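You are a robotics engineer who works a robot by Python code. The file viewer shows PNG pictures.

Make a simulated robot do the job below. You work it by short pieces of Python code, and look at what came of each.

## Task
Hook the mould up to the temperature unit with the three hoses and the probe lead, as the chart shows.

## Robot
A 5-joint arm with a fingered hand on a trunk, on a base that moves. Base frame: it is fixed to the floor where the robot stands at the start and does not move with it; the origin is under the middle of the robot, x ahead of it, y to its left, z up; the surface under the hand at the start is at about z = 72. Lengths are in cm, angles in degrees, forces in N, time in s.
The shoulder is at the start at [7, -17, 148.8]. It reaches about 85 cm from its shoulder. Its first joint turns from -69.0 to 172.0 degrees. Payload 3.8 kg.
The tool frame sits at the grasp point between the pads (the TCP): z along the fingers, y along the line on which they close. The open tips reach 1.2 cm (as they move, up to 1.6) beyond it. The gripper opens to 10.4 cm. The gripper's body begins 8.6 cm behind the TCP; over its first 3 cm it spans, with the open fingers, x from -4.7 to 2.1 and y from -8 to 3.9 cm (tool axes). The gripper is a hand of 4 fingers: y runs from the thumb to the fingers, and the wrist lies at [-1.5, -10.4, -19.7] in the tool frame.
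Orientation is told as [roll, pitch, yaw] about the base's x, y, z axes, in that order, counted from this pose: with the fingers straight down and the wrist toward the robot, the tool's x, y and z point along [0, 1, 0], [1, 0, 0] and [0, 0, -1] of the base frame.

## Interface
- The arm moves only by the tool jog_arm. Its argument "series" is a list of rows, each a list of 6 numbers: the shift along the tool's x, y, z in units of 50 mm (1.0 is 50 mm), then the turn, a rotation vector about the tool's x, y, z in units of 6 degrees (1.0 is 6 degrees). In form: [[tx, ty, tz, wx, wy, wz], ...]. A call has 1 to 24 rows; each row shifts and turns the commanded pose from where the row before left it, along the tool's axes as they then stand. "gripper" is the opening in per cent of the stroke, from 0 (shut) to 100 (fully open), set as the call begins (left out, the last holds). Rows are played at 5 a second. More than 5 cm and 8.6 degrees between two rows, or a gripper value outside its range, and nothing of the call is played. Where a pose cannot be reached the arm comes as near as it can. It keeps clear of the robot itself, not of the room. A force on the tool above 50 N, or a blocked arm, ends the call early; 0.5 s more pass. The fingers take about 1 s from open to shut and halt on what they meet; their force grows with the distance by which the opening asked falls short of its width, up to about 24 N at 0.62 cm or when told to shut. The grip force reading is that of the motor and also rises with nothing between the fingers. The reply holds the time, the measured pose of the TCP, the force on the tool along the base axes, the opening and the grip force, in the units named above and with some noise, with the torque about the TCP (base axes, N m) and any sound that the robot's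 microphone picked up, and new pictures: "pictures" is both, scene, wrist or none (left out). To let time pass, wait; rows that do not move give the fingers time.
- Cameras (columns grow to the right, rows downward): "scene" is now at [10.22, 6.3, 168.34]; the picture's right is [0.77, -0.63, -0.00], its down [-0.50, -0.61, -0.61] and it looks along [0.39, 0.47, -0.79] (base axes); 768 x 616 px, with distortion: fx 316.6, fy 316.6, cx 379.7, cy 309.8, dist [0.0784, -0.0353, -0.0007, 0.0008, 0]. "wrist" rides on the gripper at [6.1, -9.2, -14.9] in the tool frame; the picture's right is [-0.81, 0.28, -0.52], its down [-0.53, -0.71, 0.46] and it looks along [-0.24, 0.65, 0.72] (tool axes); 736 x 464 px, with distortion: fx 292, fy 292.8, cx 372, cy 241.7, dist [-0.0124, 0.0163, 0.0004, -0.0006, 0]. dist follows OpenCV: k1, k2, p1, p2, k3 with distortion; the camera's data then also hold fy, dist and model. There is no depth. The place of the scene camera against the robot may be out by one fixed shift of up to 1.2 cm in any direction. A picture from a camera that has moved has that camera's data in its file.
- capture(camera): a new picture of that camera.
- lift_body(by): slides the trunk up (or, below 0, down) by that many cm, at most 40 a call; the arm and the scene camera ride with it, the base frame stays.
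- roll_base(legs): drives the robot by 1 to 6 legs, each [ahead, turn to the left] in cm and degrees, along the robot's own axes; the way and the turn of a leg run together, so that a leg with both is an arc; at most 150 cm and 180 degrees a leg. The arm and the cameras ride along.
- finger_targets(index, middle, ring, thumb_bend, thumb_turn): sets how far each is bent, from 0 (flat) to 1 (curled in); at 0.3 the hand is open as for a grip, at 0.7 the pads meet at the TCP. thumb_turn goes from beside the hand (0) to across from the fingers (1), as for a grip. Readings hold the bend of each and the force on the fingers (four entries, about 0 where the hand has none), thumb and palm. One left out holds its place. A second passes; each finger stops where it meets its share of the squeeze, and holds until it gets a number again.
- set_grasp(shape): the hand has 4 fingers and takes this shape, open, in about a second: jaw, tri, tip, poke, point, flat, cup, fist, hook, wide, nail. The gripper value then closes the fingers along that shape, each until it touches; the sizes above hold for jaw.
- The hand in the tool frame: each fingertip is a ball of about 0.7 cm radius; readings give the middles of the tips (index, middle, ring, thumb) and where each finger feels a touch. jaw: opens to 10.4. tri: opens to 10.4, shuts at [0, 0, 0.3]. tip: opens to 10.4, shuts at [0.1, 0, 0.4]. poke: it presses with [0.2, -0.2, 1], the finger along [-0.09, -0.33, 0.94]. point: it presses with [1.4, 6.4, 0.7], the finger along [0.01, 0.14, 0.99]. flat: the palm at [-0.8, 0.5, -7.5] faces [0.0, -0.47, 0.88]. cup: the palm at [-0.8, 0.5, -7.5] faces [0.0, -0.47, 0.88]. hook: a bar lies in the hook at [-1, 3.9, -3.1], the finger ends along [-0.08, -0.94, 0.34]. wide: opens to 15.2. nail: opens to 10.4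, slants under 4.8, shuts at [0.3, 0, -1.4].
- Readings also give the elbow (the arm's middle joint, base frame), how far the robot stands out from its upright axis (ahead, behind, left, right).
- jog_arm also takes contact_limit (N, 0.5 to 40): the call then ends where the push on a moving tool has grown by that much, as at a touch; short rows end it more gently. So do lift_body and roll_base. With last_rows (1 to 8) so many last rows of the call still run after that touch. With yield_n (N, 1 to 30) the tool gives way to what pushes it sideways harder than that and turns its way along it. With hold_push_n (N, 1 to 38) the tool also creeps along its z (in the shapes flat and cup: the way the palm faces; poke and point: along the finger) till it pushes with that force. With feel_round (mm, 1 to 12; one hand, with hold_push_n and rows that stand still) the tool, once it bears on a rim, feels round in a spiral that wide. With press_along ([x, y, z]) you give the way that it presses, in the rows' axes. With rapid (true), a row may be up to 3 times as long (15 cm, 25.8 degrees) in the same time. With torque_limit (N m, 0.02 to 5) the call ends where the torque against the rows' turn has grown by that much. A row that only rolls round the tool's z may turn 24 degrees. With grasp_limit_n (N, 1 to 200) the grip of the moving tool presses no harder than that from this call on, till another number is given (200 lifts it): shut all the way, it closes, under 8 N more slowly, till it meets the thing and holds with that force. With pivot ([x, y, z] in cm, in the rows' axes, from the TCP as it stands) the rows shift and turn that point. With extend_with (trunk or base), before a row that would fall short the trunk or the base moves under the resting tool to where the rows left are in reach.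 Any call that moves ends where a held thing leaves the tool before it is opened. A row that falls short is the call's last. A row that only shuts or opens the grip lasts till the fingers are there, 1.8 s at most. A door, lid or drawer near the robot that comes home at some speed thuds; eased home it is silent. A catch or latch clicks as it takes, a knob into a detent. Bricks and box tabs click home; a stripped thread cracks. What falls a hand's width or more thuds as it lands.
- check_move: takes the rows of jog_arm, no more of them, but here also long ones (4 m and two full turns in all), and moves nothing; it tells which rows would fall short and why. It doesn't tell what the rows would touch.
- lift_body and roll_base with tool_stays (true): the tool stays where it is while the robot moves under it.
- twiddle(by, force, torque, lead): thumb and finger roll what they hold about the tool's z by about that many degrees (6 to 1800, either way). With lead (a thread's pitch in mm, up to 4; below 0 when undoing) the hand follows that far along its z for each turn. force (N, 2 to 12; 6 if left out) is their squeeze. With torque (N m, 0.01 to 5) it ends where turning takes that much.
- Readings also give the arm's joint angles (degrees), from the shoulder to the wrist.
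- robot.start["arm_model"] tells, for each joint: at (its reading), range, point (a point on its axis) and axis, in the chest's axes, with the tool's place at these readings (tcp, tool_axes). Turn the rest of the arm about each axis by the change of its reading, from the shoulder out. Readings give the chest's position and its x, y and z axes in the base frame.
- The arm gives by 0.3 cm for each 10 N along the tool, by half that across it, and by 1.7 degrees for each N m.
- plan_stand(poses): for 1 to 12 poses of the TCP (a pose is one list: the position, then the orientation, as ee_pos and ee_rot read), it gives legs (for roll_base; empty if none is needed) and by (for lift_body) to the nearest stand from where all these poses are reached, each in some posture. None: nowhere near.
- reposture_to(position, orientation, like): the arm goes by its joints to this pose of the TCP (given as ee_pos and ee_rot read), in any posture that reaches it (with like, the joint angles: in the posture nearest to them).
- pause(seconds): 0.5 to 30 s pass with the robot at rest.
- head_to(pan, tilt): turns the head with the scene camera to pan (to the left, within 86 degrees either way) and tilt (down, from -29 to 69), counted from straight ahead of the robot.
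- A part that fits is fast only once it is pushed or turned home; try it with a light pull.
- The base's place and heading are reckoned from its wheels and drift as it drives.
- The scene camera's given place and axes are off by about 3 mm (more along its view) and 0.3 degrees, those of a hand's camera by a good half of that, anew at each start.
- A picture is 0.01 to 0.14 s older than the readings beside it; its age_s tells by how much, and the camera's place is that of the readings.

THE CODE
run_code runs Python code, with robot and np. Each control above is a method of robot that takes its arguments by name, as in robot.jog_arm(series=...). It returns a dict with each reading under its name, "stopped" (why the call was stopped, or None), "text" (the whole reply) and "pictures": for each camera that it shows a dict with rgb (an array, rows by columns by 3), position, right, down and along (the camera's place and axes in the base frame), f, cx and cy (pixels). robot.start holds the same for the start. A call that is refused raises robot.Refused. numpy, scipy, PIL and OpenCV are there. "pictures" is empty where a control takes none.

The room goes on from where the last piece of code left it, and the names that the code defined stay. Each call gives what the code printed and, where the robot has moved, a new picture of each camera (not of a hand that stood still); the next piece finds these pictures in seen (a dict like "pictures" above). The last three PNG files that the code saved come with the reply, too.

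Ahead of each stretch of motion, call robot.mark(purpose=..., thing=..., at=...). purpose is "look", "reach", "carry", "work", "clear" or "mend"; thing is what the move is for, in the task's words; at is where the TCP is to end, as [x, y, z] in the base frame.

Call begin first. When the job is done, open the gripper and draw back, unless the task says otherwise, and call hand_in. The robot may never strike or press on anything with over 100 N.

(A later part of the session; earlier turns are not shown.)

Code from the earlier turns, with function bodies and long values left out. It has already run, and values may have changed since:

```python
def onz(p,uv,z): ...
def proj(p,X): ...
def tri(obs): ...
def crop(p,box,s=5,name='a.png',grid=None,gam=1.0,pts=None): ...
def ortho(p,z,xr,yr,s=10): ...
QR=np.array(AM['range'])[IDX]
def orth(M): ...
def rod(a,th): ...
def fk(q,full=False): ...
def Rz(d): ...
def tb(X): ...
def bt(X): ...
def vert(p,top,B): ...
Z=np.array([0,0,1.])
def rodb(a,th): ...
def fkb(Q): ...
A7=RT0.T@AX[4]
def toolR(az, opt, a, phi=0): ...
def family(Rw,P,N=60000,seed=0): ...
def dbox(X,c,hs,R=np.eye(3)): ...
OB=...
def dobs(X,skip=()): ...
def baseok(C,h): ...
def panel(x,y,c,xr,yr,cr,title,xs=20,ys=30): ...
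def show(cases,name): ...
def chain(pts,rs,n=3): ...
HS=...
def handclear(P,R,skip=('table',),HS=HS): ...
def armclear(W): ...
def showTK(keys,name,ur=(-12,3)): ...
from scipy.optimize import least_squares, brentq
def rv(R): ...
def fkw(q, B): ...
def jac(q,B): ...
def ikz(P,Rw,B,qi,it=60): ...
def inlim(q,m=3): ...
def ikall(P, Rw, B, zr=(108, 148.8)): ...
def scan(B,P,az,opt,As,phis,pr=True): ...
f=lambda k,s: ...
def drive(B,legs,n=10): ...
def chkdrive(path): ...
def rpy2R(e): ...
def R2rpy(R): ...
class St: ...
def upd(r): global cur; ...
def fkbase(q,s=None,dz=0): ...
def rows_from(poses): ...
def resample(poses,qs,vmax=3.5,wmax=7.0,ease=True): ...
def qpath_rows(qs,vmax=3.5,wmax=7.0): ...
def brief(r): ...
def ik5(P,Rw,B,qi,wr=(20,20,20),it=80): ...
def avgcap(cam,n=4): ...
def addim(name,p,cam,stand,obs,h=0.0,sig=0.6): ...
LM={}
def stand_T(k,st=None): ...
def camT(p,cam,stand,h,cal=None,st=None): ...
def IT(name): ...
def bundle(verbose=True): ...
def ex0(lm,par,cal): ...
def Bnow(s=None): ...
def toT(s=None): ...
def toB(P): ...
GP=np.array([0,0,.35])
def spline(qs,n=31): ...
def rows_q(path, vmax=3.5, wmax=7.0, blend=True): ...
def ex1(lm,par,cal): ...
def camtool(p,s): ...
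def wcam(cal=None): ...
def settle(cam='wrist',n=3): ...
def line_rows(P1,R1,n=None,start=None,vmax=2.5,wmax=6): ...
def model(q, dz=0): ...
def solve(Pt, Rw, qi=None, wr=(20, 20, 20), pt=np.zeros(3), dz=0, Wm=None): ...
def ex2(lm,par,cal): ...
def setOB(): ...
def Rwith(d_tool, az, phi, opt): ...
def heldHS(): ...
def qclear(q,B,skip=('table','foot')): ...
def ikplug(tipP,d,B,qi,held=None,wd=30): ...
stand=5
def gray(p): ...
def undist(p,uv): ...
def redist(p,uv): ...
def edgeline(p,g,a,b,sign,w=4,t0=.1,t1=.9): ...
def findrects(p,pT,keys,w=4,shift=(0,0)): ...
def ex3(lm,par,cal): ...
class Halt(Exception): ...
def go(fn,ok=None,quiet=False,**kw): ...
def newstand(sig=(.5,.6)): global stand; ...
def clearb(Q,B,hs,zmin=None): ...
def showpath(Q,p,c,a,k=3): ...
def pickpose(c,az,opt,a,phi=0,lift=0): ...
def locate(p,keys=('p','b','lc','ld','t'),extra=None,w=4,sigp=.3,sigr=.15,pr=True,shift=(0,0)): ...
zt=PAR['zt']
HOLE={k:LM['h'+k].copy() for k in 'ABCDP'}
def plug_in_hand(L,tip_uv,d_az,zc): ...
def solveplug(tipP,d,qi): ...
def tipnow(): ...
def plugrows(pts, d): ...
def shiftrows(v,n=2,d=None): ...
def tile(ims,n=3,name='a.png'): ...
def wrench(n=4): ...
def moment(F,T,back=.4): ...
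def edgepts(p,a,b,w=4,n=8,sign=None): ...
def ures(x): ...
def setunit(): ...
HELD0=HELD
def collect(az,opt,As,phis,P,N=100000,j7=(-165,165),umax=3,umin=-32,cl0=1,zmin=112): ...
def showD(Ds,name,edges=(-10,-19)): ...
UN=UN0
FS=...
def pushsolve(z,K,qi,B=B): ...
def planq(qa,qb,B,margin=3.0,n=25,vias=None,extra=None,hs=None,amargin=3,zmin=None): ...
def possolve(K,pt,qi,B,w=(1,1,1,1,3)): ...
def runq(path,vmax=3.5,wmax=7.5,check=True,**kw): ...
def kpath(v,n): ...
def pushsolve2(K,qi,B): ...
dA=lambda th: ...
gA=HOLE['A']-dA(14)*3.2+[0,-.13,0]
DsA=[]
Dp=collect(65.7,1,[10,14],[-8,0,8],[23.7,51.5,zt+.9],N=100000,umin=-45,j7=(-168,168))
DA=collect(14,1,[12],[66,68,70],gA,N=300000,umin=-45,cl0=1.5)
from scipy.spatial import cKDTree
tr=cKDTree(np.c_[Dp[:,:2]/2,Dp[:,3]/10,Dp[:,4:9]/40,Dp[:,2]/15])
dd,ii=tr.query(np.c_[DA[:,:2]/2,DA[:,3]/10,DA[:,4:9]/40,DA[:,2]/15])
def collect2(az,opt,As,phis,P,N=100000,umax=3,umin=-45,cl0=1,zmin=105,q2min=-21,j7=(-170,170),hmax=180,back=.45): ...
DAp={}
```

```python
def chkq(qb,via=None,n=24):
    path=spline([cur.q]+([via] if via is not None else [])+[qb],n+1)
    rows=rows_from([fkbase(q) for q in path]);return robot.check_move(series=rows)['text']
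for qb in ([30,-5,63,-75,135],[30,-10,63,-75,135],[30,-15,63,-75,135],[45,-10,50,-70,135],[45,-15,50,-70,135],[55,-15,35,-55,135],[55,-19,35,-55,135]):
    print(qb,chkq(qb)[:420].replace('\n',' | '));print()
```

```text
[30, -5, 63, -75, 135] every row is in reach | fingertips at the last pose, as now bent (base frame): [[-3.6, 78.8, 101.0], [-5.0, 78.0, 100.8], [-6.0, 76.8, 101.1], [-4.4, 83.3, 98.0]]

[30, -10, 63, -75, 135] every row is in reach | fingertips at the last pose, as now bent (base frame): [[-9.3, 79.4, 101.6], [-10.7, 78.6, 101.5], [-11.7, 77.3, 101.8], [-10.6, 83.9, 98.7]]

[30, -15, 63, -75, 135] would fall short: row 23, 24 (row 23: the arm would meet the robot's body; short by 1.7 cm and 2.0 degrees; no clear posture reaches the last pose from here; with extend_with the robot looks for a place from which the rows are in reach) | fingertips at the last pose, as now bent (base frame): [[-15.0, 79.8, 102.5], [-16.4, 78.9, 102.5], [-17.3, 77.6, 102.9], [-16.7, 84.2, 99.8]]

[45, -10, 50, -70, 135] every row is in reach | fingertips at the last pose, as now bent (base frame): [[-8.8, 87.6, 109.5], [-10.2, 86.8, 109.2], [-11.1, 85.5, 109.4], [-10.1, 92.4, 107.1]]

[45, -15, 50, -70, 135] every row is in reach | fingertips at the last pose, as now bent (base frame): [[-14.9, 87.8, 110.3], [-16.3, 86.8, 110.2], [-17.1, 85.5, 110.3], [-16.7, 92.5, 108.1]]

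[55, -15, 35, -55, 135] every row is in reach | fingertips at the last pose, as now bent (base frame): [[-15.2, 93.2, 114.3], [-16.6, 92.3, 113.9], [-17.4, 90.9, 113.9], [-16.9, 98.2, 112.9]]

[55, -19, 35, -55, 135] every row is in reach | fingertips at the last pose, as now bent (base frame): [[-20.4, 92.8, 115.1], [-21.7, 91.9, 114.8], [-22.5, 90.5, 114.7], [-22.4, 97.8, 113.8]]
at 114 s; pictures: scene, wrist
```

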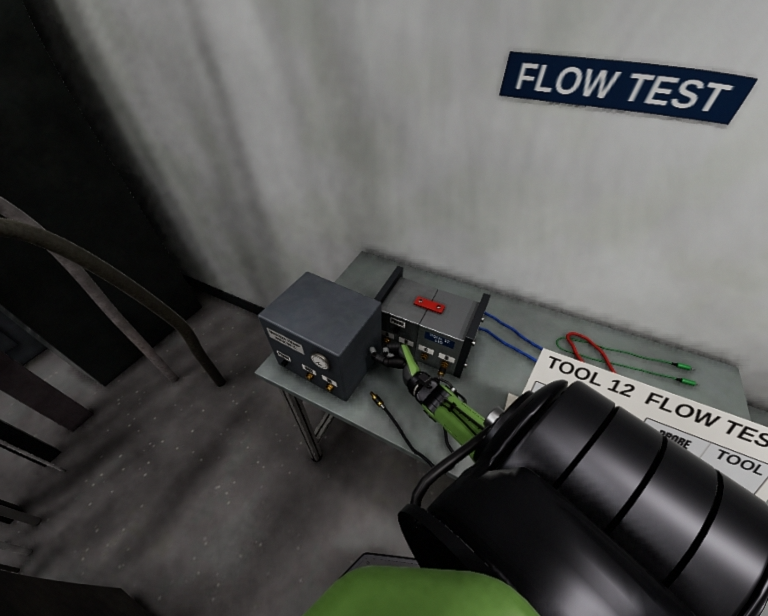

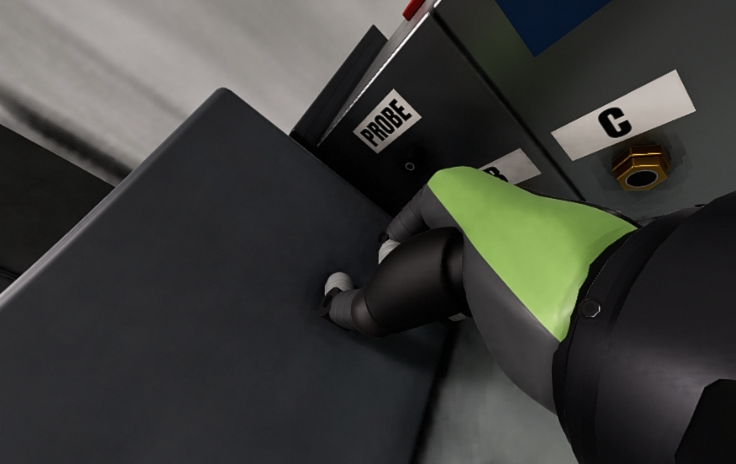

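```python
HELDp=dict(HELD0)
def selfok(Q): return Q[:,1]>np.maximum(-19,-10-(Q[:,0]-30)*.4)
D=collect2(15,1,[12],[62,64,66],gA,N=400000,j7=(0,170),hmax=90,umax=0)
D=D[selfok(D[:,4:9])&(D[:,9]>3)]
print(len(D))
res=[]
for r_ in D[np.random.default_rng(1).permutation(len(D))[:160]]:
    B=r_[:4];q=r_[4:9];o=[]
    for dep,th in ((0,15),(1.5,11),(1.,17),(-6,15)):
        qq,e,ph=ikplug(HOLE['A']+dA(th)*dep,dA(th),B,q,HELDp);o.append((qq,e,ph))
    Qs=np.array([x[0] for x in o]);m=(Qs[:,1]-np.maximum(-22,-12-(Qs[:,0]-30)*.4)).min()
    if max(x[1] for x in o)<.02:
        W=np.array([fkw(q,B)[2] for q in Qs]);res.append(np.r_[B,Qs[0],m,armclear(W).min(),[x[2] for x in o],abs(Qs[1]-Qs[2]).max()])
res=np.array(res);print(res[np.argsort(-(res[:,11]+.5*np.minimum(res[:,9],6)))[:30]].round(1))
```

```text
234
[[ -1.6  -2.9 134.   56.1  40.5 -13.8  48.9 -67.  150.2  -7.7   3.9  61.6  63.1  58.7  69.5   5.6]
 [ -3.8  -3.3 128.2  53.5  45.3 -15.4  51.2 -74.5 149.5  -7.8   3.8  61.6  63.   58.5  70.2   5.5]
 [ -2.8  -3.1 133.7  53.5  44.7 -15.3  41.  -63.7 149.3  -7.9   3.9  61.6  62.9  58.5  69.6   5.4]
 [ -2.2  -2.4 134.3  54.5  41.3 -14.6  46.6 -65.7 149.2  -8.2   3.9  61.7  63.1  58.8  69.4   5.5]
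 [ -3.5  -3.6 132.2  52.4  47.4 -16.   38.8 -64.4 149.3  -7.9   3.9  61.5  62.7  58.1  69.9   5.9]
 [ -3.4  -2.8 131.6  53.   44.1 -15.5  46.4 -68.6 148.8  -8.2   3.9  61.7  63.   58.6  69.8   5.5]
 [ -4.3  -2.3 127.1  52.8  44.  -15.6  55.8 -77.9 148.6  -8.5   3.6  61.7  63.1  58.7  70.2   5.5]
 [ -2.   -2.2 137.   53.2  43.2 -15.3  36.9 -58.1 148.7  -8.5   3.9  61.7  62.9  58.5  69.2   5.3]
 [ -4.6  -5.5 124.8  55.7  52.6 -13.6  45.4 -77.2 152.1  -3.5   3.4  59.2  60.5  55.9  68.7   5.6]
 [ -4.4  -1.8 126.2  52.8  43.3 -15.5  58.9 -80.3 148.5  -8.7   3.2  61.7  63.1  58.8  70.3   5.5]
 [ -3.2  -2.4 134.   52.1  44.4 -15.9  40.7 -63.3 148.3  -8.6   3.9  61.7  62.9  58.6  69.5   5.4]
 [ -4.3  -4.4 127.   56.1  48.5 -13.1  49.1 -76.7 151.3  -4.2   3.7  59.4  60.7  56.4  68.3   5.7]
 [ -4.6  -5.  126.8  55.4  51.3 -13.7  44.  -74.5 151.5  -4.    4.2  59.3  60.5  56.   68.4   5.6]
 [ -5.   -3.  129.3  49.9  49.  -17.3  41.2 -68.7 148.1  -8.8   3.9  61.6  62.7  58.1  70.2   5.7]
 [ -4.2  -4.1 130.   55.3  48.2 -13.4  43.6 -71.  150.7  -4.7   4.3  59.4  60.7  56.3  68.    5.6]
 [ -4.6  -3.8 128.5  55.   47.9 -13.5  47.  -74.2 150.4  -4.9   4.3  59.5  60.7  56.5  68.1   5.6]
 [ -5.3  -3.7 126.4  53.9  49.7 -14.2  47.6 -76.7 150.1  -5.    4.2  59.4  60.7  56.4  68.3   5.6]
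 [ -3.4  -2.7 130.6  56.7  42.6 -12.4  53.2 -74.8 150.5  -5.4   4.3  59.6  60.9  56.8  67.8   5.7]
 [ -5.4  -5.5 125.1  53.4  56.  -15.1  37.9 -73.4 151.4  -4.3   4.5  59.   60.   54.3  68.9  13.9]
 [ -5.9  -4.1 124.7  52.9  52.5 -15.   45.4 -77.5 150.1  -4.9   4.1  59.3  60.5  56.   68.6   5.6]
 [ -0.9  -1.5 141.1  57.3  41.2 -12.   34.2 -54.3 150.6  -5.7   4.3  59.6  60.8  56.7  66.8   5.6]
 [ -5.2  -2.2 126.5  54.1  45.7 -13.8  55.2 -80.2 149.2  -5.8   3.7  59.6  60.9  56.8  68.2   5.7]
 [ -4.6  -3.2 131.5  53.7  47.9 -14.1  40.9 -68.2 149.5  -5.6   4.3  59.5  60.7  56.4  67.8   5.5]
 [ -6.5  -3.4 123.   51.9  52.4 -15.4  49.  -81.  149.5  -5.4   3.6  59.4  60.6  56.2  68.7   5.6]
 [ -3.7  -2.3 132.2  55.6  42.7 -12.9  49.7 -71.5 149.6  -5.9   4.3  59.7  60.9  56.9  67.6   5.7]
 [ -4.3  -2.5 131.8  54.5  44.8 -13.5  46.3 -70.4 149.3  -5.8   4.3  59.6  60.8  56.8  67.7   5.6]
 [ -4.   -2.1 130.7  55.3  42.8 -13.   52.4 -74.4 149.5  -6.    4.3  59.7  60.9  56.9  67.7   5.7]
 [ -4.8  -2.  128.   54.4  44.4 -13.5  54.8 -78.4 149.1  -6.    4.1  59.7  60.9  56.9  68.    5.7]
 [ -5.9  -4.9 124.8  52.2  55.8 -15.6  38.5 -74.  150.6  -4.9   4.5  59.1  60.   54.8  68.9  11. ]
 [ -2.9  -1.8 131.7  57.3  39.6 -12.   56.6 -75.1 150.2  -6.1   4.2  59.7  61.   57.   67.7   5.7]]
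at 114 s; pictures: none, as the robot has not moved
```

```python
def evalA(D,n=150,cases=((0,15),(1.45,11),(1.,17),(-2,15))):
    res=[]
    for r_ in D[np.random.default_rng(1).permutation(len(D))[:n]]:
        B=r_[:4].copy();q=r_[4:9];o=[]
        for dep,th in cases:
            qq,e,ph=ikplug(HOLE['A']+dA(th)*dep,dA(th),B,q,HELDp);o.append((qq,e,ph))
        Qs=np.array([x[0] for x in o]);m=min((Qs[:,1]-np.maximum(-22,-12-(Qs[:,0]-30)*.4)).min(),(Qs-QR[:,0]).min(),(QR[:,1]-Qs).min())
        if max(x[1] for x in o)<.02:
            W=np.array([fkw(q,B)[2] for q in Qs]);res.append(np.r_[B,Qs[0],m,armclear(W).min(),[x[2] for x in o],abs(Qs[1]-Qs[2]).max()])
    return np.array(res)
D=collect2(15,1,[12],[60,62,64,66,68],gA,N=400000,j7=(0,170),hmax=90,umax=2.5);D=D[selfok(D[:,4:9])&(D[:,9]>2.5)]
res=evalA(D,400);r2=res[res[:,9]>1];print(len(res),len(r2));print(r2[np.argsort(-r2[:,12])[:14]].round(1))
D=collect2(15,1,[12],[66,68,70],gA,N=300000,j7=(-170,0),hmax=130,umax=1);D=D[(D[:,9]>2.5)]
resn=evalA(D,300);r3=resn[resn[:,9]>3];print(len(r3));print(r3[np.argsort(r3[:,1])[::6]].round(1))
```

```text
224 66
[[ -3.8  -2.6 128.6  56.4  43.2 -12.6  56.2 -78.4 150.4   1.4   3.6  59.6  61.   56.8  62.4   5.7]
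 [ -5.8  -1.7 123.4  53.3  46.8 -14.2  59.4 -85.6 149.    1.1   2.7  59.7  61.   56.8  62.5   5.7]
 [ -3.6  -3.4 128.7  57.   44.6 -12.4  53.5 -77.  151.1   2.    3.7  59.5  60.9  56.6  62.3   5.7]
 [ -2.3  -3.5 133.4  58.2  42.9 -11.7  47.3 -69.  151.7   2.    4.3  59.5  60.9  56.6  62.2   5.7]
 [ -4.1  -5.2 125.3  56.8  50.3 -12.9  49.2 -78.6 152.2   3.6   3.   59.3  60.7  56.1  62.3   5.7]
 [ -5.6  -4.1 124.1  53.7  51.7 -14.5  48.3 -79.4 150.5   2.5   3.6  59.3  60.7  56.2  62.4   5.6]
 [ -5.9  -4.1 122.6  53.2  52.8 -14.8  49.2 -81.5 150.5   2.6   3.2  59.3  60.6  56.1  62.5   5.6]
 [ -7.2  -2.8 122.2  50.2  53.4 -16.3  48.2 -81.5 148.6   1.2   3.9  59.4  60.6  56.1  62.6   5.5]
 [ -5.7  -4.5 122.9  53.7  53.  -14.6  48.2 -80.6 150.8   2.8   3.2  59.3  60.6  56.   62.4   5.6]
 [ -6.6  -3.5 124.6  51.1  53.3 -15.8  44.  -77.  149.2   1.6   4.4  59.4  60.5  56.   62.6   6. ]
 [ -5.4  -4.1 128.1  53.   51.8 -14.8  40.  -71.4 150.    2.    4.4  59.3  60.5  55.9  62.4   6.9]
 [ -6.2  -4.  126.4  51.3  54.2 -15.9  38.3 -72.3 149.5   1.7   4.4  59.3  60.3  55.2  62.6  10.1]
 [ -5.2   0.4 129.8  55.4  39.9 -11.4  60.8 -81.3 148.2   1.3   4.4  57.9  59.   55.4  60.4   5.8]
 [ -6.2   0.2 131.1  53.4  42.4 -12.4  53.4 -76.6 147.1   1.2   4.7  57.9  59.   55.4  60.3   5.8]]
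153
[[ -11.9   -9.4  116.3   91.9  -61.   136.8   71.9   17.1  -44.     3.4    3.    66.2   66.9   64.    68.     6. ]
 [  -9.5   -1.7  122.3   91.2  -59.8  129.6   91.    -1.2  -51.7    5.1    2.6   66.8   67.4   65.8   67.5    6.7]
 [ -25.1    1.6  111.6   80.2  -57.3  134.8   64.2   32.3  -56.3    5.4    3.5   64.8   64.3   61.6   68.2    5.8]
 [ -23.2    4.   106.9   73.7  -50.3  141.8   73.2   30.4  -54.1    4.4    3.    66.4   66.6   64.    68.9    5.9]
 [ -15.3    8.4  120.    77.2  -55.9  135.    96.2    2.4  -58.6    9.1    3.    65.    65.3   64.    65.7    6.6]
 [ -25.1   11.2  112.3   71.   -50.9  134.3   81.1   23.   -63.7   11.3    2.8   67.2   66.8   65.    69.7    5.7]
 [ -11.2   13.4  121.6   76.4  -54.   128.7  110.4  -10.9  -65.    11.2    2.2   67.3   67.5   67.2   67.2    7.6]
 [ -35.5   14.7  115.4   80.5  -55.9  113.4   56.    40.3  -76.7    4.     2.8   68.6   65.9   62.3   77.2    6.3]
 [  -0.7   16.9  123.1   81.8  -56.2  124.7  131.1  -35.3  -64.6    8.1    1.8   67.3   68.    69.1   65.2   11.5]
 [  -7.    18.2  125.3   78.1  -57.7  122.   120.7  -23.7  -70.8    7.3    2.4   65.6   65.8   66.5   64.3    9.5]
 [ -10.2   19.5  144.1  106.5  -53.2   56.4   86.1   -5.6 -112.    12.     1.6   68.9   69.2   69.9   68.     6.3]
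 [ -17.9   22.7  113.7   58.3  -45.4  142.3  107.9    6.4  -66.2    3.2    3.    65.    64.8   64.1   66.     6.7]
 [ -26.8   26.1  108.5   54.8  -43.2  138.1   91.3   25.9  -72.1    7.     2.7   67.5   66.7   65.3   70.6    5.8]
 [  -3.4   27.3  142.3   97.6  -56.5   52.1  106.4  -20.6 -123.7    8.9    2.1   67.6   67.3   67.8   67.7    5.7]
 [ -12.8   29.7  141.4   91.5  -57.3   62.5   94.1   -3.9 -118.2    7.6    1.2   69.3   69.7   71.3   68.     7.4]
 [  -0.9   32.3  137.5   87.6  -60.    56.8  121.3  -29.1 -127.6    4.7    2.4   67.7   67.5   66.7   68.9    4.2]
 [  -6.5   33.7  144.2   92.4  -57.7   49.7   99.4  -10.1 -130.4    8.     1.6   68.4   67.5   69.7   67.9    7.8]
 [ -32.4   36.   115.4   53.9  -50.3  123.9   81.7   31.3  -87.9   13.4    2.6   68.6   67.    65.6   73.4    5.2]
 [  -7.1   44.   124.3   47.7  -55.9  109.   132.4  -17.9 -108.5    8.1    0.9   70.5   65.2   72.7   70.1   14.2]
 [ -26.4   49.3  124.6   46.2  -56.5  115.2   92.6   20.9 -104.7    8.     2.8   67.3   65.2   64.8   71.8    5.2]
 [ -30.7   57.5  120.5   39.2  -55.6  119.    80.4   37.  -106.9    8.5    2.9   67.3   65.4   64.3   72.2    4.9]
 [  -7.8   62.8  128.4   27.8  -62.   109.2  117.4    4.9 -127.6    3.6    1.9   70.6   66.2   68.4   75.4    7.8]
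 [ -25.1   70.9  110.5   18.5  -46.8  131.4   83.5   50.6 -110.    12.5    2.4   69.5   67.4   66.4   74.6    5.2]
 [ -23.8   75.6  106.1   13.2  -44.   134.7   79.8   59.  -110.7    9.3    2.4   69.5   67.5   66.4   74.6    5.4]
 [ -18.2   80.8  114.9    9.1  -52.3  130.    84.2   51.2 -121.8   12.6    2.3   69.8   67.8   67.    74.5    5. ]
 [ -17.    90.3  111.7    4.2  -54.7  130.3   68.8   67.2 -127.    10.1    2.2   69.8   68.2   67.1   74.     5.2]]
at 114 s; pictures: none, as the robot has not moved
```

```python
Dp=collect2(65.7,1,[11,13],[-2,0,2],[23.7,51.5,zt+.9],N=400000,umin=-26,j7=(0,166),hmax=135,q2min=-8,cl0=2.5)
Dp=Dp[(Dp[:,4]>-60)&(Dp[:,6]>25)]
D=collect2(15,1,[12],list(range(48,66,2)),gA,N=300000,j7=(0,166),hmax=90,umax=1,umin=-26);D=D[(D[:,5]>np.maximum(-17,-8-(D[:,4]-30)*.4))&(D[:,9]>3)&(D[:,6]>28)]
for v in (-4,0,4,8,12,16,20,26):
    s=''
    for u in (-22,-18,-14,-10,-6,-2):
        m=(abs(Dp[:,0]-u)<2)&(abs(Dp[:,1]-v)<2);k=(abs(D[:,0]-u)<2)&(abs(D[:,1]-v)<2)
        hp=Dp[m,3].min() if m.any() else np.nan
        ph=D[k,11].max() if k.any() else np.nan;ha=D[k][D[k,11]==ph][:,3].mean() if k.any() else np.nan
        s+=' | hp%4.0f phi%3.0f ha%3.0f'%(hp,ph,ha)
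    print('v%3d'%v,s)
```

```text
v -4  | hp 103 phinan hanan | hp 104 phinan hanan | hp 107 phi 54 ha 52 | hp 110 phi 60 ha 50 | hp 114 phi 62 ha 53 | hp 116 phi 62 ha 57
v  0  | hp  98 phinan hanan | hp 102 phi 50 ha 51 | hp 103 phi 58 ha 45 | hp 108 phi 60 ha 48 | hp 113 phi 62 ha 54 | hp 116 phi 62 ha 57
v  4  | hp  95 phinan hanan | hp  99 phi 56 ha 39 | hp 104 phi 58 ha 43 | hp 107 phi 60 ha 46 | hp 111 phi 58 ha 54 | hp 117 phi 60 ha 56
v  8  | hp  93 phi 52 ha 36 | hp  97 phi 56 ha 37 | hp 102 phi 58 ha 42 | hp 105 phi 56 ha 49 | hp 110 phi 56 ha 54 | hp 115 phi 56 ha 58
v 12  | hp  89 phi 54 ha 32 | hp  96 phi 56 ha 37 | hp  98 phi 56 ha 40 | hp 105 phi 54 ha 48 | hp 110 phi 54 ha 54 | hp 115 phi 52 ha 63
v 16  | hp  88 phi 54 ha 31 | hp  93 phi 54 ha 34 | hp  98 phi 54 ha 42 | hp 104 phi 52 ha 48 | hp 110 phi 52 ha 54 | hp 118 phi 50 ha 60
v 20  | hp  85 phi 54 ha 29 | hp  88 phi 54 ha 32 | hp  94 phi 52 ha 40 | hp 103 phi 50 ha 47 | hp 110 phi 50 ha 54 | hp 118 phinan hanan
v 26  | hp  79 phi 52 ha 23 | hp  84 phi 52 ha 30 | hp  94 phi 48 ha 40 | hp 102 phi 48 ha 44 | hp 110 phinan hanan | hp 119 phinan hanan
at 114 s; pictures: none, as the robot has not moved
```

```python
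tip2=np.array([25.45,55.37,zt+.9]);d2=dA(65.7);c2=tip2-d2*4.15
print(GP,c2)
for h in (106,108,110,112,115):
    for a_,ph in ((12,0),(12,-3)):
        P,Rw=pickpose(c2,65.7,1,a_,ph)
        for q,z in ikall(P,Rw,[-11,1.5,130,h]): print(h,a_,ph,q.round(0),round(z,1),qclear(q,[-11,1.5,z,h]))
print()
for h in (44,46,48,50):
    for z in (116,120,124,128,132):
        B=[-11,1.5,z,h];o=[ikplug(HOLE['A']+dA(th)*dep,dA(th),B,[48,-14,48,-78,146],HELDp) for dep,th in ((0,15),(1.45,11),(1.,17),(-2,15))]
        if max(x[1] for x in o)<.02: print(h,z,o[0][0].round(0),np.round([x[0][1] for x in o],1),np.round([x[2] for x in o],1),round(armclear(np.array([fkw(x[0],B)[2] for x in o])).min(),1))
```

```text
[0.   0.   0.35] [23.74 51.59 86.01]
110 12 0 [   0.   35.   89. -107.  133.] 135.8 (1.7, 6.5)
112 12 0 [  -1.   34.   83. -101.  135.] 139.4 (1.7, 6.6)
112 12 -3 [  -1.   37.   90. -110.  134.] 134.8 (2.3, 6.2)
115 12 0 [ -2.  33.  73. -92. 138.] 144.0 (1.7, 6.6)
115 12 -3 [  -3.   35.   81. -101.  138.] 140.0 (2.3, 7.0)

44 116 [ 57. -19.  53. -92. 145.] [-18.6 -18.  -17.7 -20.1] [58.  58.9 54.9 61.2] 3.5
44 120 [ 55. -18.  50. -87. 144.] [-18.1 -17.6 -17.2 -19.5] [58.2 59.  55.1 61.2] 4.7
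44 124 [ 53. -18.  45. -80. 143.] [-17.6 -17.1 -16.8 -18.9] [57.9 58.6 54.8 60.9] 4.8
46 116 [ 57. -17.  55. -94. 145.] [-16.7 -16.1 -15.8 -18.2] [57.  57.8 54.1 60. ] 3.2
46 120 [ 54. -16.  53. -89. 145.] [-16.3 -15.7 -15.4 -17.7] [57.2 58.  54.4 60. ] 4.8
46 124 [ 53. -16.  47. -82. 144.] [-15.8 -15.3 -15.  -17.2] [57.  57.7 54.2 59.7] 4.9
46 128 [ 53. -15.  39. -75. 144.] [-15.3 -14.8 -14.6 -16.6] [56.3 56.9 53.3 59.1] 5.1
48 116 [ 56. -15.  57. -96. 146.] [-14.8 -14.2 -13.9 -16.2] [55.8 56.7 53.2 58.6] 2.9
48 120 [ 54. -14.  55. -91. 145.] [-14.4 -13.9 -13.5 -15.8] [56.  56.9 53.5 58.7] 4.5
48 124 [ 52. -14.  50. -84. 145.] [-14.  -13.5 -13.2 -15.3] [55.9 56.7 53.4 58.5] 5.1
48 128 [ 52. -14.  42. -77. 144.] [-13.5 -13.  -12.8 -14.8] [55.4 56.1 52.8 58. ] 5.2
50 116 [ 56. -13.  59. -98. 146.] [-12.8 -12.3 -11.9 -14.3] [54.6 55.5 52.2 57.2] 2.7
50 120 [ 53. -13.  56. -93. 146.] [-12.5 -12.  -11.7 -13.9] [54.8 55.6 52.4 57.3] 4.2
50 124 [ 51. -12.  52. -86. 145.] [-12.2 -11.6 -11.3 -13.5] [54.7 55.5 52.4 57.2] 5.3
50 128 [ 51. -12.  45. -79. 145.] [-11.8 -11.3 -11.  -13. ] [54.4 55.1 52.  56.7] 5.4
50 132 [ 52. -11.  34. -70. 145.] [-11.4 -10.9 -10.8 -12.5] [53.6 53.9 50.5 56.1] 5.6
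at 114 s; pictures: none, as the robot has not moved
```

```python
B=Bnow();print(B,toT()[0])
def sweep(q,path,z,hs):
    o=[]
    for x,y,h in path:
        p,R,c,a=clearb(np.array([q],float),[x,y,z,h],hs);o.append((c[0],a[0]))
    return np.min(o,0).round(1)
HSo=np.vstack([HS,[[.6,5.9,.3,.8],[-1.1,5.9,.3,.8],[0,-6,.2,.8],[.6,5.5,-3,1],[0,-6,-3,1.2]]])
dp=drive([B[0],B[1],B[3]],[[0,44.3],[-26.5,0]]);print(dp[-1],chkdrive(dp))
for qc in ([-22,28,105,-90,128],[-20,28,100,-85,128],[-22,28,95,-70,125],[-25,26,100,-70,125]):
    p,R=fkw(qc,B)[:2];print(qc,p.round(1),np.hypot(*(p[:2]-B[:2])).round(1),R[:,2].round(2),sweep(qc,dp,B[2],HSo))
qc=np.array([-22,28,98,-78,125.])
FS2=np.vstack([FS,[[1.9,-1.5,.3,.9]]])
Q,p,c,a=planq(cur.q,qc,B,hs=FS2,margin=4,zmin=97);showpath(Q,p,c,a,2)
```

```text
[-20.49  26.09 145.9   66.58] [31.93 58.24 94.13]
[-11.05   1.33 110.88] max u of body 10.7, nearest leg 44.6, min u -20.5
[-22, 28, 105, -90, 128] [25.9 35.8 89.3] 47.4 [-0.01  0.24 -0.97] [0.5 7.1]
[-20, 28, 100, -85, 128] [27.5 36.7 87.9] 49.2 [ 0.01  0.27 -0.96] [-1.   5.5]
[-22, 28, 95, -70, 125] [28.  37.4 85.2] 49.8 [-0.02  0.36 -0.93] [-2.8  5.9]
[-25, 26, 100, -70, 125] [24.7 37.9 85.8] 46.7 [-0.06  0.4  -0.91] [-2.6  8.5]
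    [ -4.  24.  54.  32. 112.] [31.7 58.  94.1] hand -0.4 arm 2.3
    [ -9.  26.  65.  23. 113.] [31.3 57.1 95.2] hand 0.4 arm 4.6
    [-14.  29.  75.  14. 115.] [30.7 55.8 96.5] hand 1.6 arm 7.5
    [-20.  34.  84.   5. 116.] [30.2 54.  97.5] hand 3.2 arm 7.7
    [-25.  38.  93.  -5. 118.] [29.6 52.  98.2] hand 5.1 arm 8.1
    [-30.  42. 100. -14. 119.] [28.6 49.7 98.2] hand 6.7 arm 9.3
    [-34.  44. 106. -25. 121.] [27.3 47.2 97.5] hand 6.1 arm 10.9
    [-37.  44. 111. -35. 122.] [25.9 44.6 96.3] hand 5.1 arm 12.7
    [-38.  41. 114. -46. 123.] [24.9 42.  94.7] hand 5.0 arm 14.2
    [-37.  37. 114. -56. 124.] [24.5 39.7 92.8] hand 4.8 arm 15.0
    [-33.  33. 111. -64. 124.] [24.9 37.9 90.5] hand 3.2 arm 15.0
    [-28.  30. 105. -71. 125.] [26.  36.8 88.3] hand 2.4 arm 14.4
    [-22.  28.  98. -78. 125.] [27.3 36.2 86.3] hand 0.7 arm 13.8
at 114 s; pictures: none, as the robot has not moved
```

```python
def sweepv(q,path,z,hs):
    p,R,W=fkb(np.array([q],float));X=hs[:,:3]@R[0].T+p[0];o=[];oa=[]
    Rh=rodb(Z,np.radians(path[:,2]));C=np.c_[path[:,:2],np.full(len(path),z)]
    Xw=np.einsum('nij,kj->nki',Rh,X)+C[:,None];Ww=np.einsum('nij,kj->nki',Rh,W[0])+C[:,None]
    return (dobs(Xw)-hs[:,3]).min(1),armclear(Ww)
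qpk=np.array([-1,34,86,-104,134.])
def f(q):
    c,a=sweepv(q,dp,B[2],HSo);p=fkw(q,B)[0]
    return np.r_[(q-qpk)*.1,(q-cur.q)*.05,5*np.clip(5-c,0,None),5*np.clip(5-a,0,None),3*max(0,96-p[2])]
qc=least_squares(f,[-20,35,118,-90,128]).x;print(qc.round(1),fkw(qc,B)[0].round(1),[x.min().round(1) for x in sweepv(qc,dp,B[2],HSo)])
Q,p,c,a=planq(cur.q,qc,B,hs=FS2,margin=4,zmin=96);showpath(Q,p,c,a,2)
print(chkq(qc)[:200])
```

```text
[ 13.6  46.2  89.3 -73.5 129.4] [ 54.3  54.7 115.5] [5.0, 10.8]
    [ -4.  24.  54.  32. 112.] [31.7 58.  94.1] hand -0.4 arm 2.3
    [-14.  33.  70.  32. 119.] [ 31.3  54.4 101. ] hand 3.4 arm 4.6
    [-21.  42.  82.  30. 124.] [ 29.9  53.4 106.1] hand 4.7 arm 4.0
    [-22.  49.  86.  24. 126.] [ 31.7  54.4 108.9] hand 4.4 arm 4.7
    [-17.  53.  85.  14. 124.] [ 38.1  56.2 110.4] hand 3.7 arm 4.9
    [ -9.  53.  80.   2. 122.] [ 46.4  57.1 111.8] hand 6.9 arm 6.1
    [ -1.  51.  76. -10. 121.] [ 52.2  57.2 111.9] hand 8.1 arm 7.3
    [  3.  47.  75. -21. 123.] [ 53.6  57.8 110.5] hand 6.6 arm 8.6
    [  5.  43.  78. -31. 126.] [ 51.8  59.1 108.7] hand 4.8 arm 10.1
    [  5.  40.  83. -40. 129.] [ 49.5  60.  108.1] hand 4.0 arm 11.0
    [  6.  40.  87. -50. 132.] [ 49.1  59.7 109. ] hand 4.9 arm 11.5
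    [  9.  42.  89. -61. 131.] [ 51.1  57.9 111.5] hand 7.9 arm 11.7
    [ 14.  46.  89. -74. 129.] [ 54.3  54.7 115.5] hand 12.2 arm 11.2
every row is in reach
fingertips at the last pose, as now bent (base frame): [[37.8, 61.8, 120.0], [37.1, 61.2, 118.7], [36.1, 60.0, 118.0], [39.9, 66.3, 117.7]]
at 114 s; pictures: scene, wrist
```

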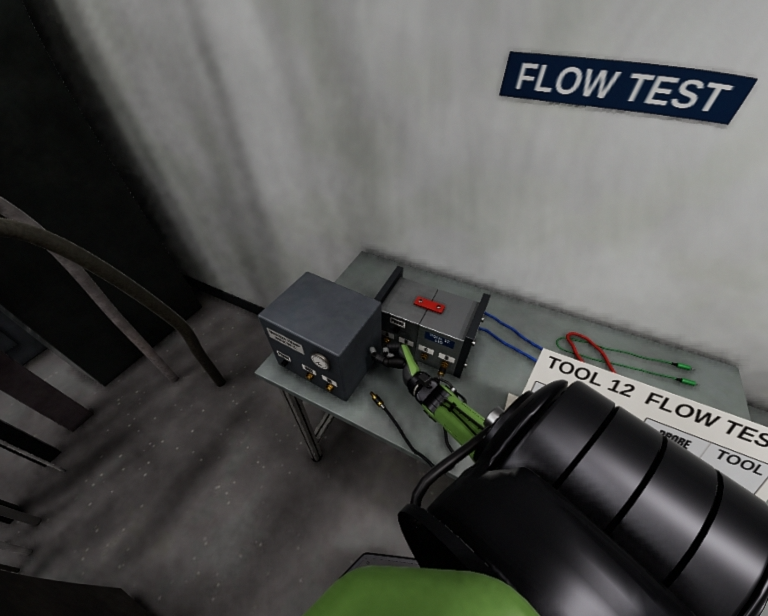

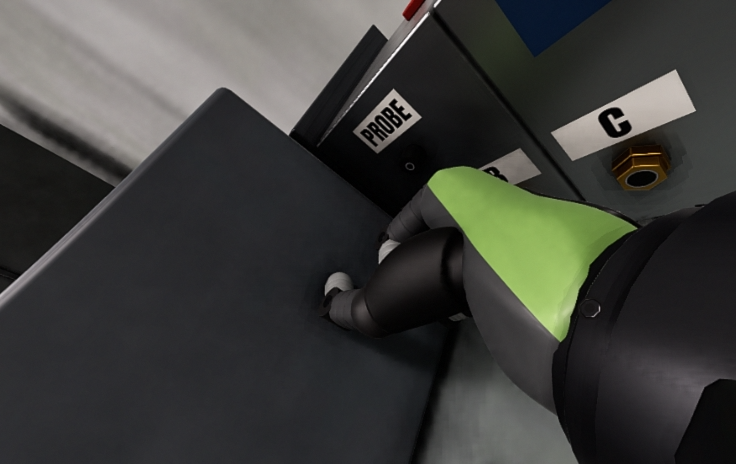

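```python
def f(q):
    c,a=sweepv(q,dp,B[2],HSo);p=fkw(q,B)[0]
    return np.r_[(q-qpk)*.1,(q-cur.q)*.05,5*np.clip(4-c,0,None),5*np.clip(5-a,0,None),3*max(0,96-p[2]),3*max(0,np.hypot(*(p[:2]-B[:2]))-46)]
qc=least_squares(f,[-20,35,125,-90,128]).x;print(qc.round(1),fkw(qc,B)[0].round(1),[x.min().round(1) for x in sweepv(qc,dp,B[2],HSo)])
Q,p,c,a=planq(cur.q,qc,B,hs=FS2,margin=4,zmin=96);showpath(Q,p,c,a,2)
rows,_=rows_q(Q);print(len(rows),robot.check_move(series=rows[:24])['text'][:200])
```

```text
[-15.9  19.8 118.3 -97.8 133.7] [20.7 46.  95.9] [4.0, 11.6]
    [ -4.  24.  54.  32. 112.] [31.7 58.  94.1] hand -0.4 arm 2.3
    [ -8.  26.  63.  23. 114.] [31.7 57.3 94.9] hand 0.1 arm 4.1
    [-12.  27.  71.  14. 117.] [31.3 56.7 95.6] hand 0.6 arm 6.3
    [-15.  29.  79.   5. 119.] [30.7 56.1 96. ] hand 1.1 arm 8.6
    [-18.  30.  86.  -6. 120.] [30.  55.4 96.1] hand 1.6 arm 10.4
    [-20.  30.  93. -18. 122.] [29.2 54.6 96. ] hand 2.2 arm 11.9
    [-21.  30.  99. -30. 124.] [28.2 53.7 96. ] hand 2.9 arm 13.6
    [-22.  29. 105. -42. 125.] [27.  52.7 96.2] hand 3.8 arm 15.6
    [-22.  28. 110. -54. 127.] [25.8 51.6 96.4] hand 4.8 arm 16.3
    [-21.  26. 114. -66. 129.] [24.6 50.3 96.5] hand 5.9 arm 16.0
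    [-20.  24. 117. -77. 130.] [23.4 48.9 96.4] hand 7.2 arm 15.7
    [-18.  22. 118. -88. 132.] [22.2 47.5 96.1] hand 8.7 arm 15.1
    [-16.  20. 118. -98. 134.] [20.7 46.  95.9] hand 10.2 arm 14.5
13 every row is in reach
fingertips at the last pose, as now bent (base frame): [[10.1, 46.9, 101.3], [8.8, 46.0, 100.9], [7.7, 44.8, 101.1], [10.5, 50.3, 97.1]]
at 114 s; pictures: scene, wrist
```

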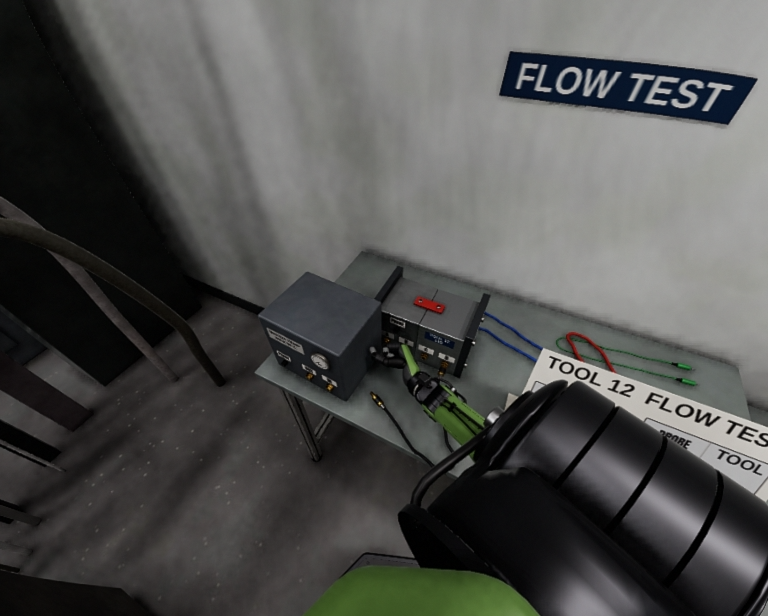

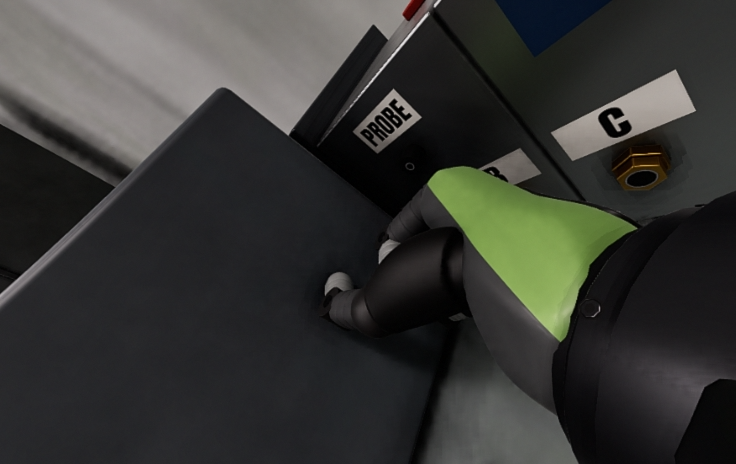

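```python
ex=lambda Q,p,R: 4*np.clip(p[:,1]-np.maximum(50,58-1.1*np.arange(len(p))),0,None)
Q,p,c,a=planq(cur.q,qc,B,hs=FS2,margin=4,zmin=96,extra=ex);showpath(Q,p,c,a,3)
assert c[2:].min()>0.5
robot.mark(purpose='clear',thing='temperature unit',at=toB(p[-1]).round(1).tolist())
runq(Q)
robot.mark(purpose='reach',thing='black hose, second end',at=toB(np.r_[c2[:2],86.5]).round(1).tolist())
go('set_grasp',shape='tri')
r=go('roll_base',legs=[[0,44.3],[-26.5,0]]);newstand();print(Bnow(),toT()[0])
```

```text
[ -4.  24.  54.  32. 112.] [31.7 58.  94.1] hand -0.4 arm 2.3
    [-14.  30.  69.  24. 116.] [31.1 54.5 96.8] hand 3.1 arm 5.7
    [-23.  36.  82.  14. 120.] [29.5 51.4 97.9] hand 5.4 arm 5.1
    [-31.  41.  93.  -0. 123.] [28.3 48.6 97.2] hand 5.6 arm 6.1
    [-34.  41. 102. -18. 126.] [27.2 47.  96.2] hand 4.5 arm 9.4
    [-32.  37. 110. -39. 128.] [25.9 47.  96.1] hand 5.4 arm 14.0
    [-27.  31. 116. -60. 130.] [24.3 47.6 96.5] hand 7.6 arm 18.0
    [-22.  25. 119. -80. 132.] [22.6 47.4 96.4] hand 8.8 arm 16.7
    [-16.  20. 118. -98. 134.] [20.7 46.  95.9] hand 10.2 arm 14.5
rows 15
stopped None; time_s 118.1; ee_pos [9.49, 48.79, 95.92]; ee_rot [17.2, 24.4, -38.0]; force [0.3, -0.8, 0.0]; torque [0.01, -0.01, 0.0]
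finger_gap 9.59; gripper_force 0.0; finger forces [0.0, 0.0, 0.0, 0.0, 0.0, 0.0]
fingertips [[0.68, -0.59, -5.85], [-1.02, -0.74, -5.7], [-2.45, -0.92, -6.34], [2.0, 1.67, -1.92]]
joint angles [-16.1, 19.9, 0.0, 118.7, 0.0, -97.8, 133.6]; chest position [-25.84, 19.97, 145.91]; 
  >> joints allow a turn about the tool's z of: [0.0, 0.0]
q err [-0.18  0.1   0.45 -0.01 -0.15]
[set_grasp] stopped None; time_s 119.0; ee_pos [9.5, 48.79, 95.91]; ee_rot [17.2, 24.4, -38.0]; force [0.2, -0.1, -0.2]; torque [0.0, -0.02, 0.01]
finger_gap 9.76; gripper_force 0.1; finger forces [0.0, 0.0, 0.0, 0.0, 0.0, 0.0]
fingertips [[0.89, 5.43, 0.41], [-0.9, 5.52, 0.35], [-2.51, -0.87, -5.72], [0.37, -5.57, 0.28]]
joint angles [-16.1, 19.9, 0.0, 118.7, 0.0, -97.7, 133.6]; chest position [-25.83, 19.97, 145.91]; 
[roll_base] stopped None; time_s 123.2; ee_pos [-6.3, 44.13, 95.87]; ee_rot [17.2, 24.3, 6.4]; force [-0.9, 1.0, -0.4]; torque [0.02, -0.02, 0.02]
finger_gap 9.69; gripper_force 0.1; finger forces [0.0, 0.0, 0.0, 0.0, 0.0, 0.0]
fingertips [[0.83, 5.78, 0.42], [-0.87, 5.86, 0.37], [-2.54, -0.75, -5.58], [0.02, -6.0, 0.11]]
joint angles [-16.2, 19.9, 0.0, 118.6, 0.0, -97.6, 133.6]; chest position [-11.26, -1.39, 145.88]; 
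[-11.41   2.11 145.88 110.76] [ 4.24 45.14 95.87]
at 124 s; pictures: scene, wrist
```

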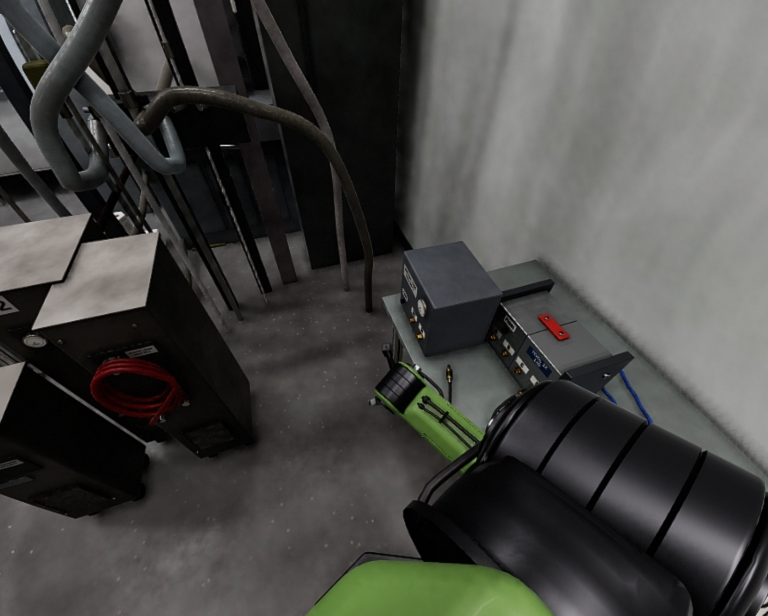

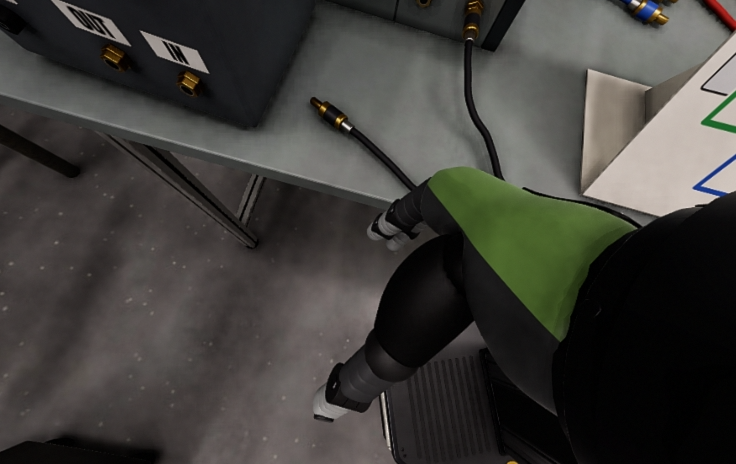

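```python
W30=settle();W30['stand']=stand;pT=camT(W30,'wrist',stand,0)
print(list(LM.keys()));print({k:(v if np.size(v)<8 else '..') for k,v in UN.items()} if isinstance(UN,dict) else UN)
pts=[tip2,tip2-d2*1.6,tip2-d2*4.4,tip2-d2*5.7,HOLE['D'],HOLE['C'],[19.5,63.6,91.6],[19.9,70.1,91.6]]
c_,hs_,R_=OB['unit'];pts+= [c_+R_@(hs_*np.array(s)) for s in ((-1,-1,-1),(1,-1,-1),(-1,1,-1))]
crop(W30,(40,0,540,220),3,'a.png',grid=20,gam=.7,pts=proj(pT,np.array(pts)))
S30=avgcap('scene');S30['stand']=stand;S30['h']=cur.h;sT=camT(S30,'scene',stand,cur.h)
crop(S30,(370,230,600,420),6,'b.png',grid=20,gam=.7,pts=proj(sT,np.array(pts)))
```

```text
['bA', 'bB', 'bC', 'bD', 'bIN', 'bOUT', 'bmP', 'buP', 'cBL', 'cBR', 'cTL', 'cTR', 'g1t', 'g2t', 'k1e', 'k1t', 'k2e', 'k2t', 'mBFR', 'mTBR', 'mTFR', 's1', 's2', 'seamB', 'seamF', 'tabBL', 'tabBR', 'tabFL', 'u1t', 'u2t', 'uBFR', 'uTBL', 'uTBR', 'uTFL', 'uTFR', 'aBR', 'aTR', 'bBL', 'bTL', 'hA', 'hP', 'k1f', 'k1r', 'k2f', 'k2r', 'pBL', 'pBR', 'pTL', 'pTR', 'tBL', 'tBR', 'tTL', 'tTR', 'hB', 'bTR', 'bBR', 'lcTL', 'lcTR', 'lcBR', 'lcBL', 'ldTL', 'ldTR', 'ldBR', 'ldBL', 'hC', 'hD', 'seam0', 'mouthD']
{'c': array([38.71, 58.23]), 'yaw': -3.38}
at 130 s; pictures: a.png, b.png
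```

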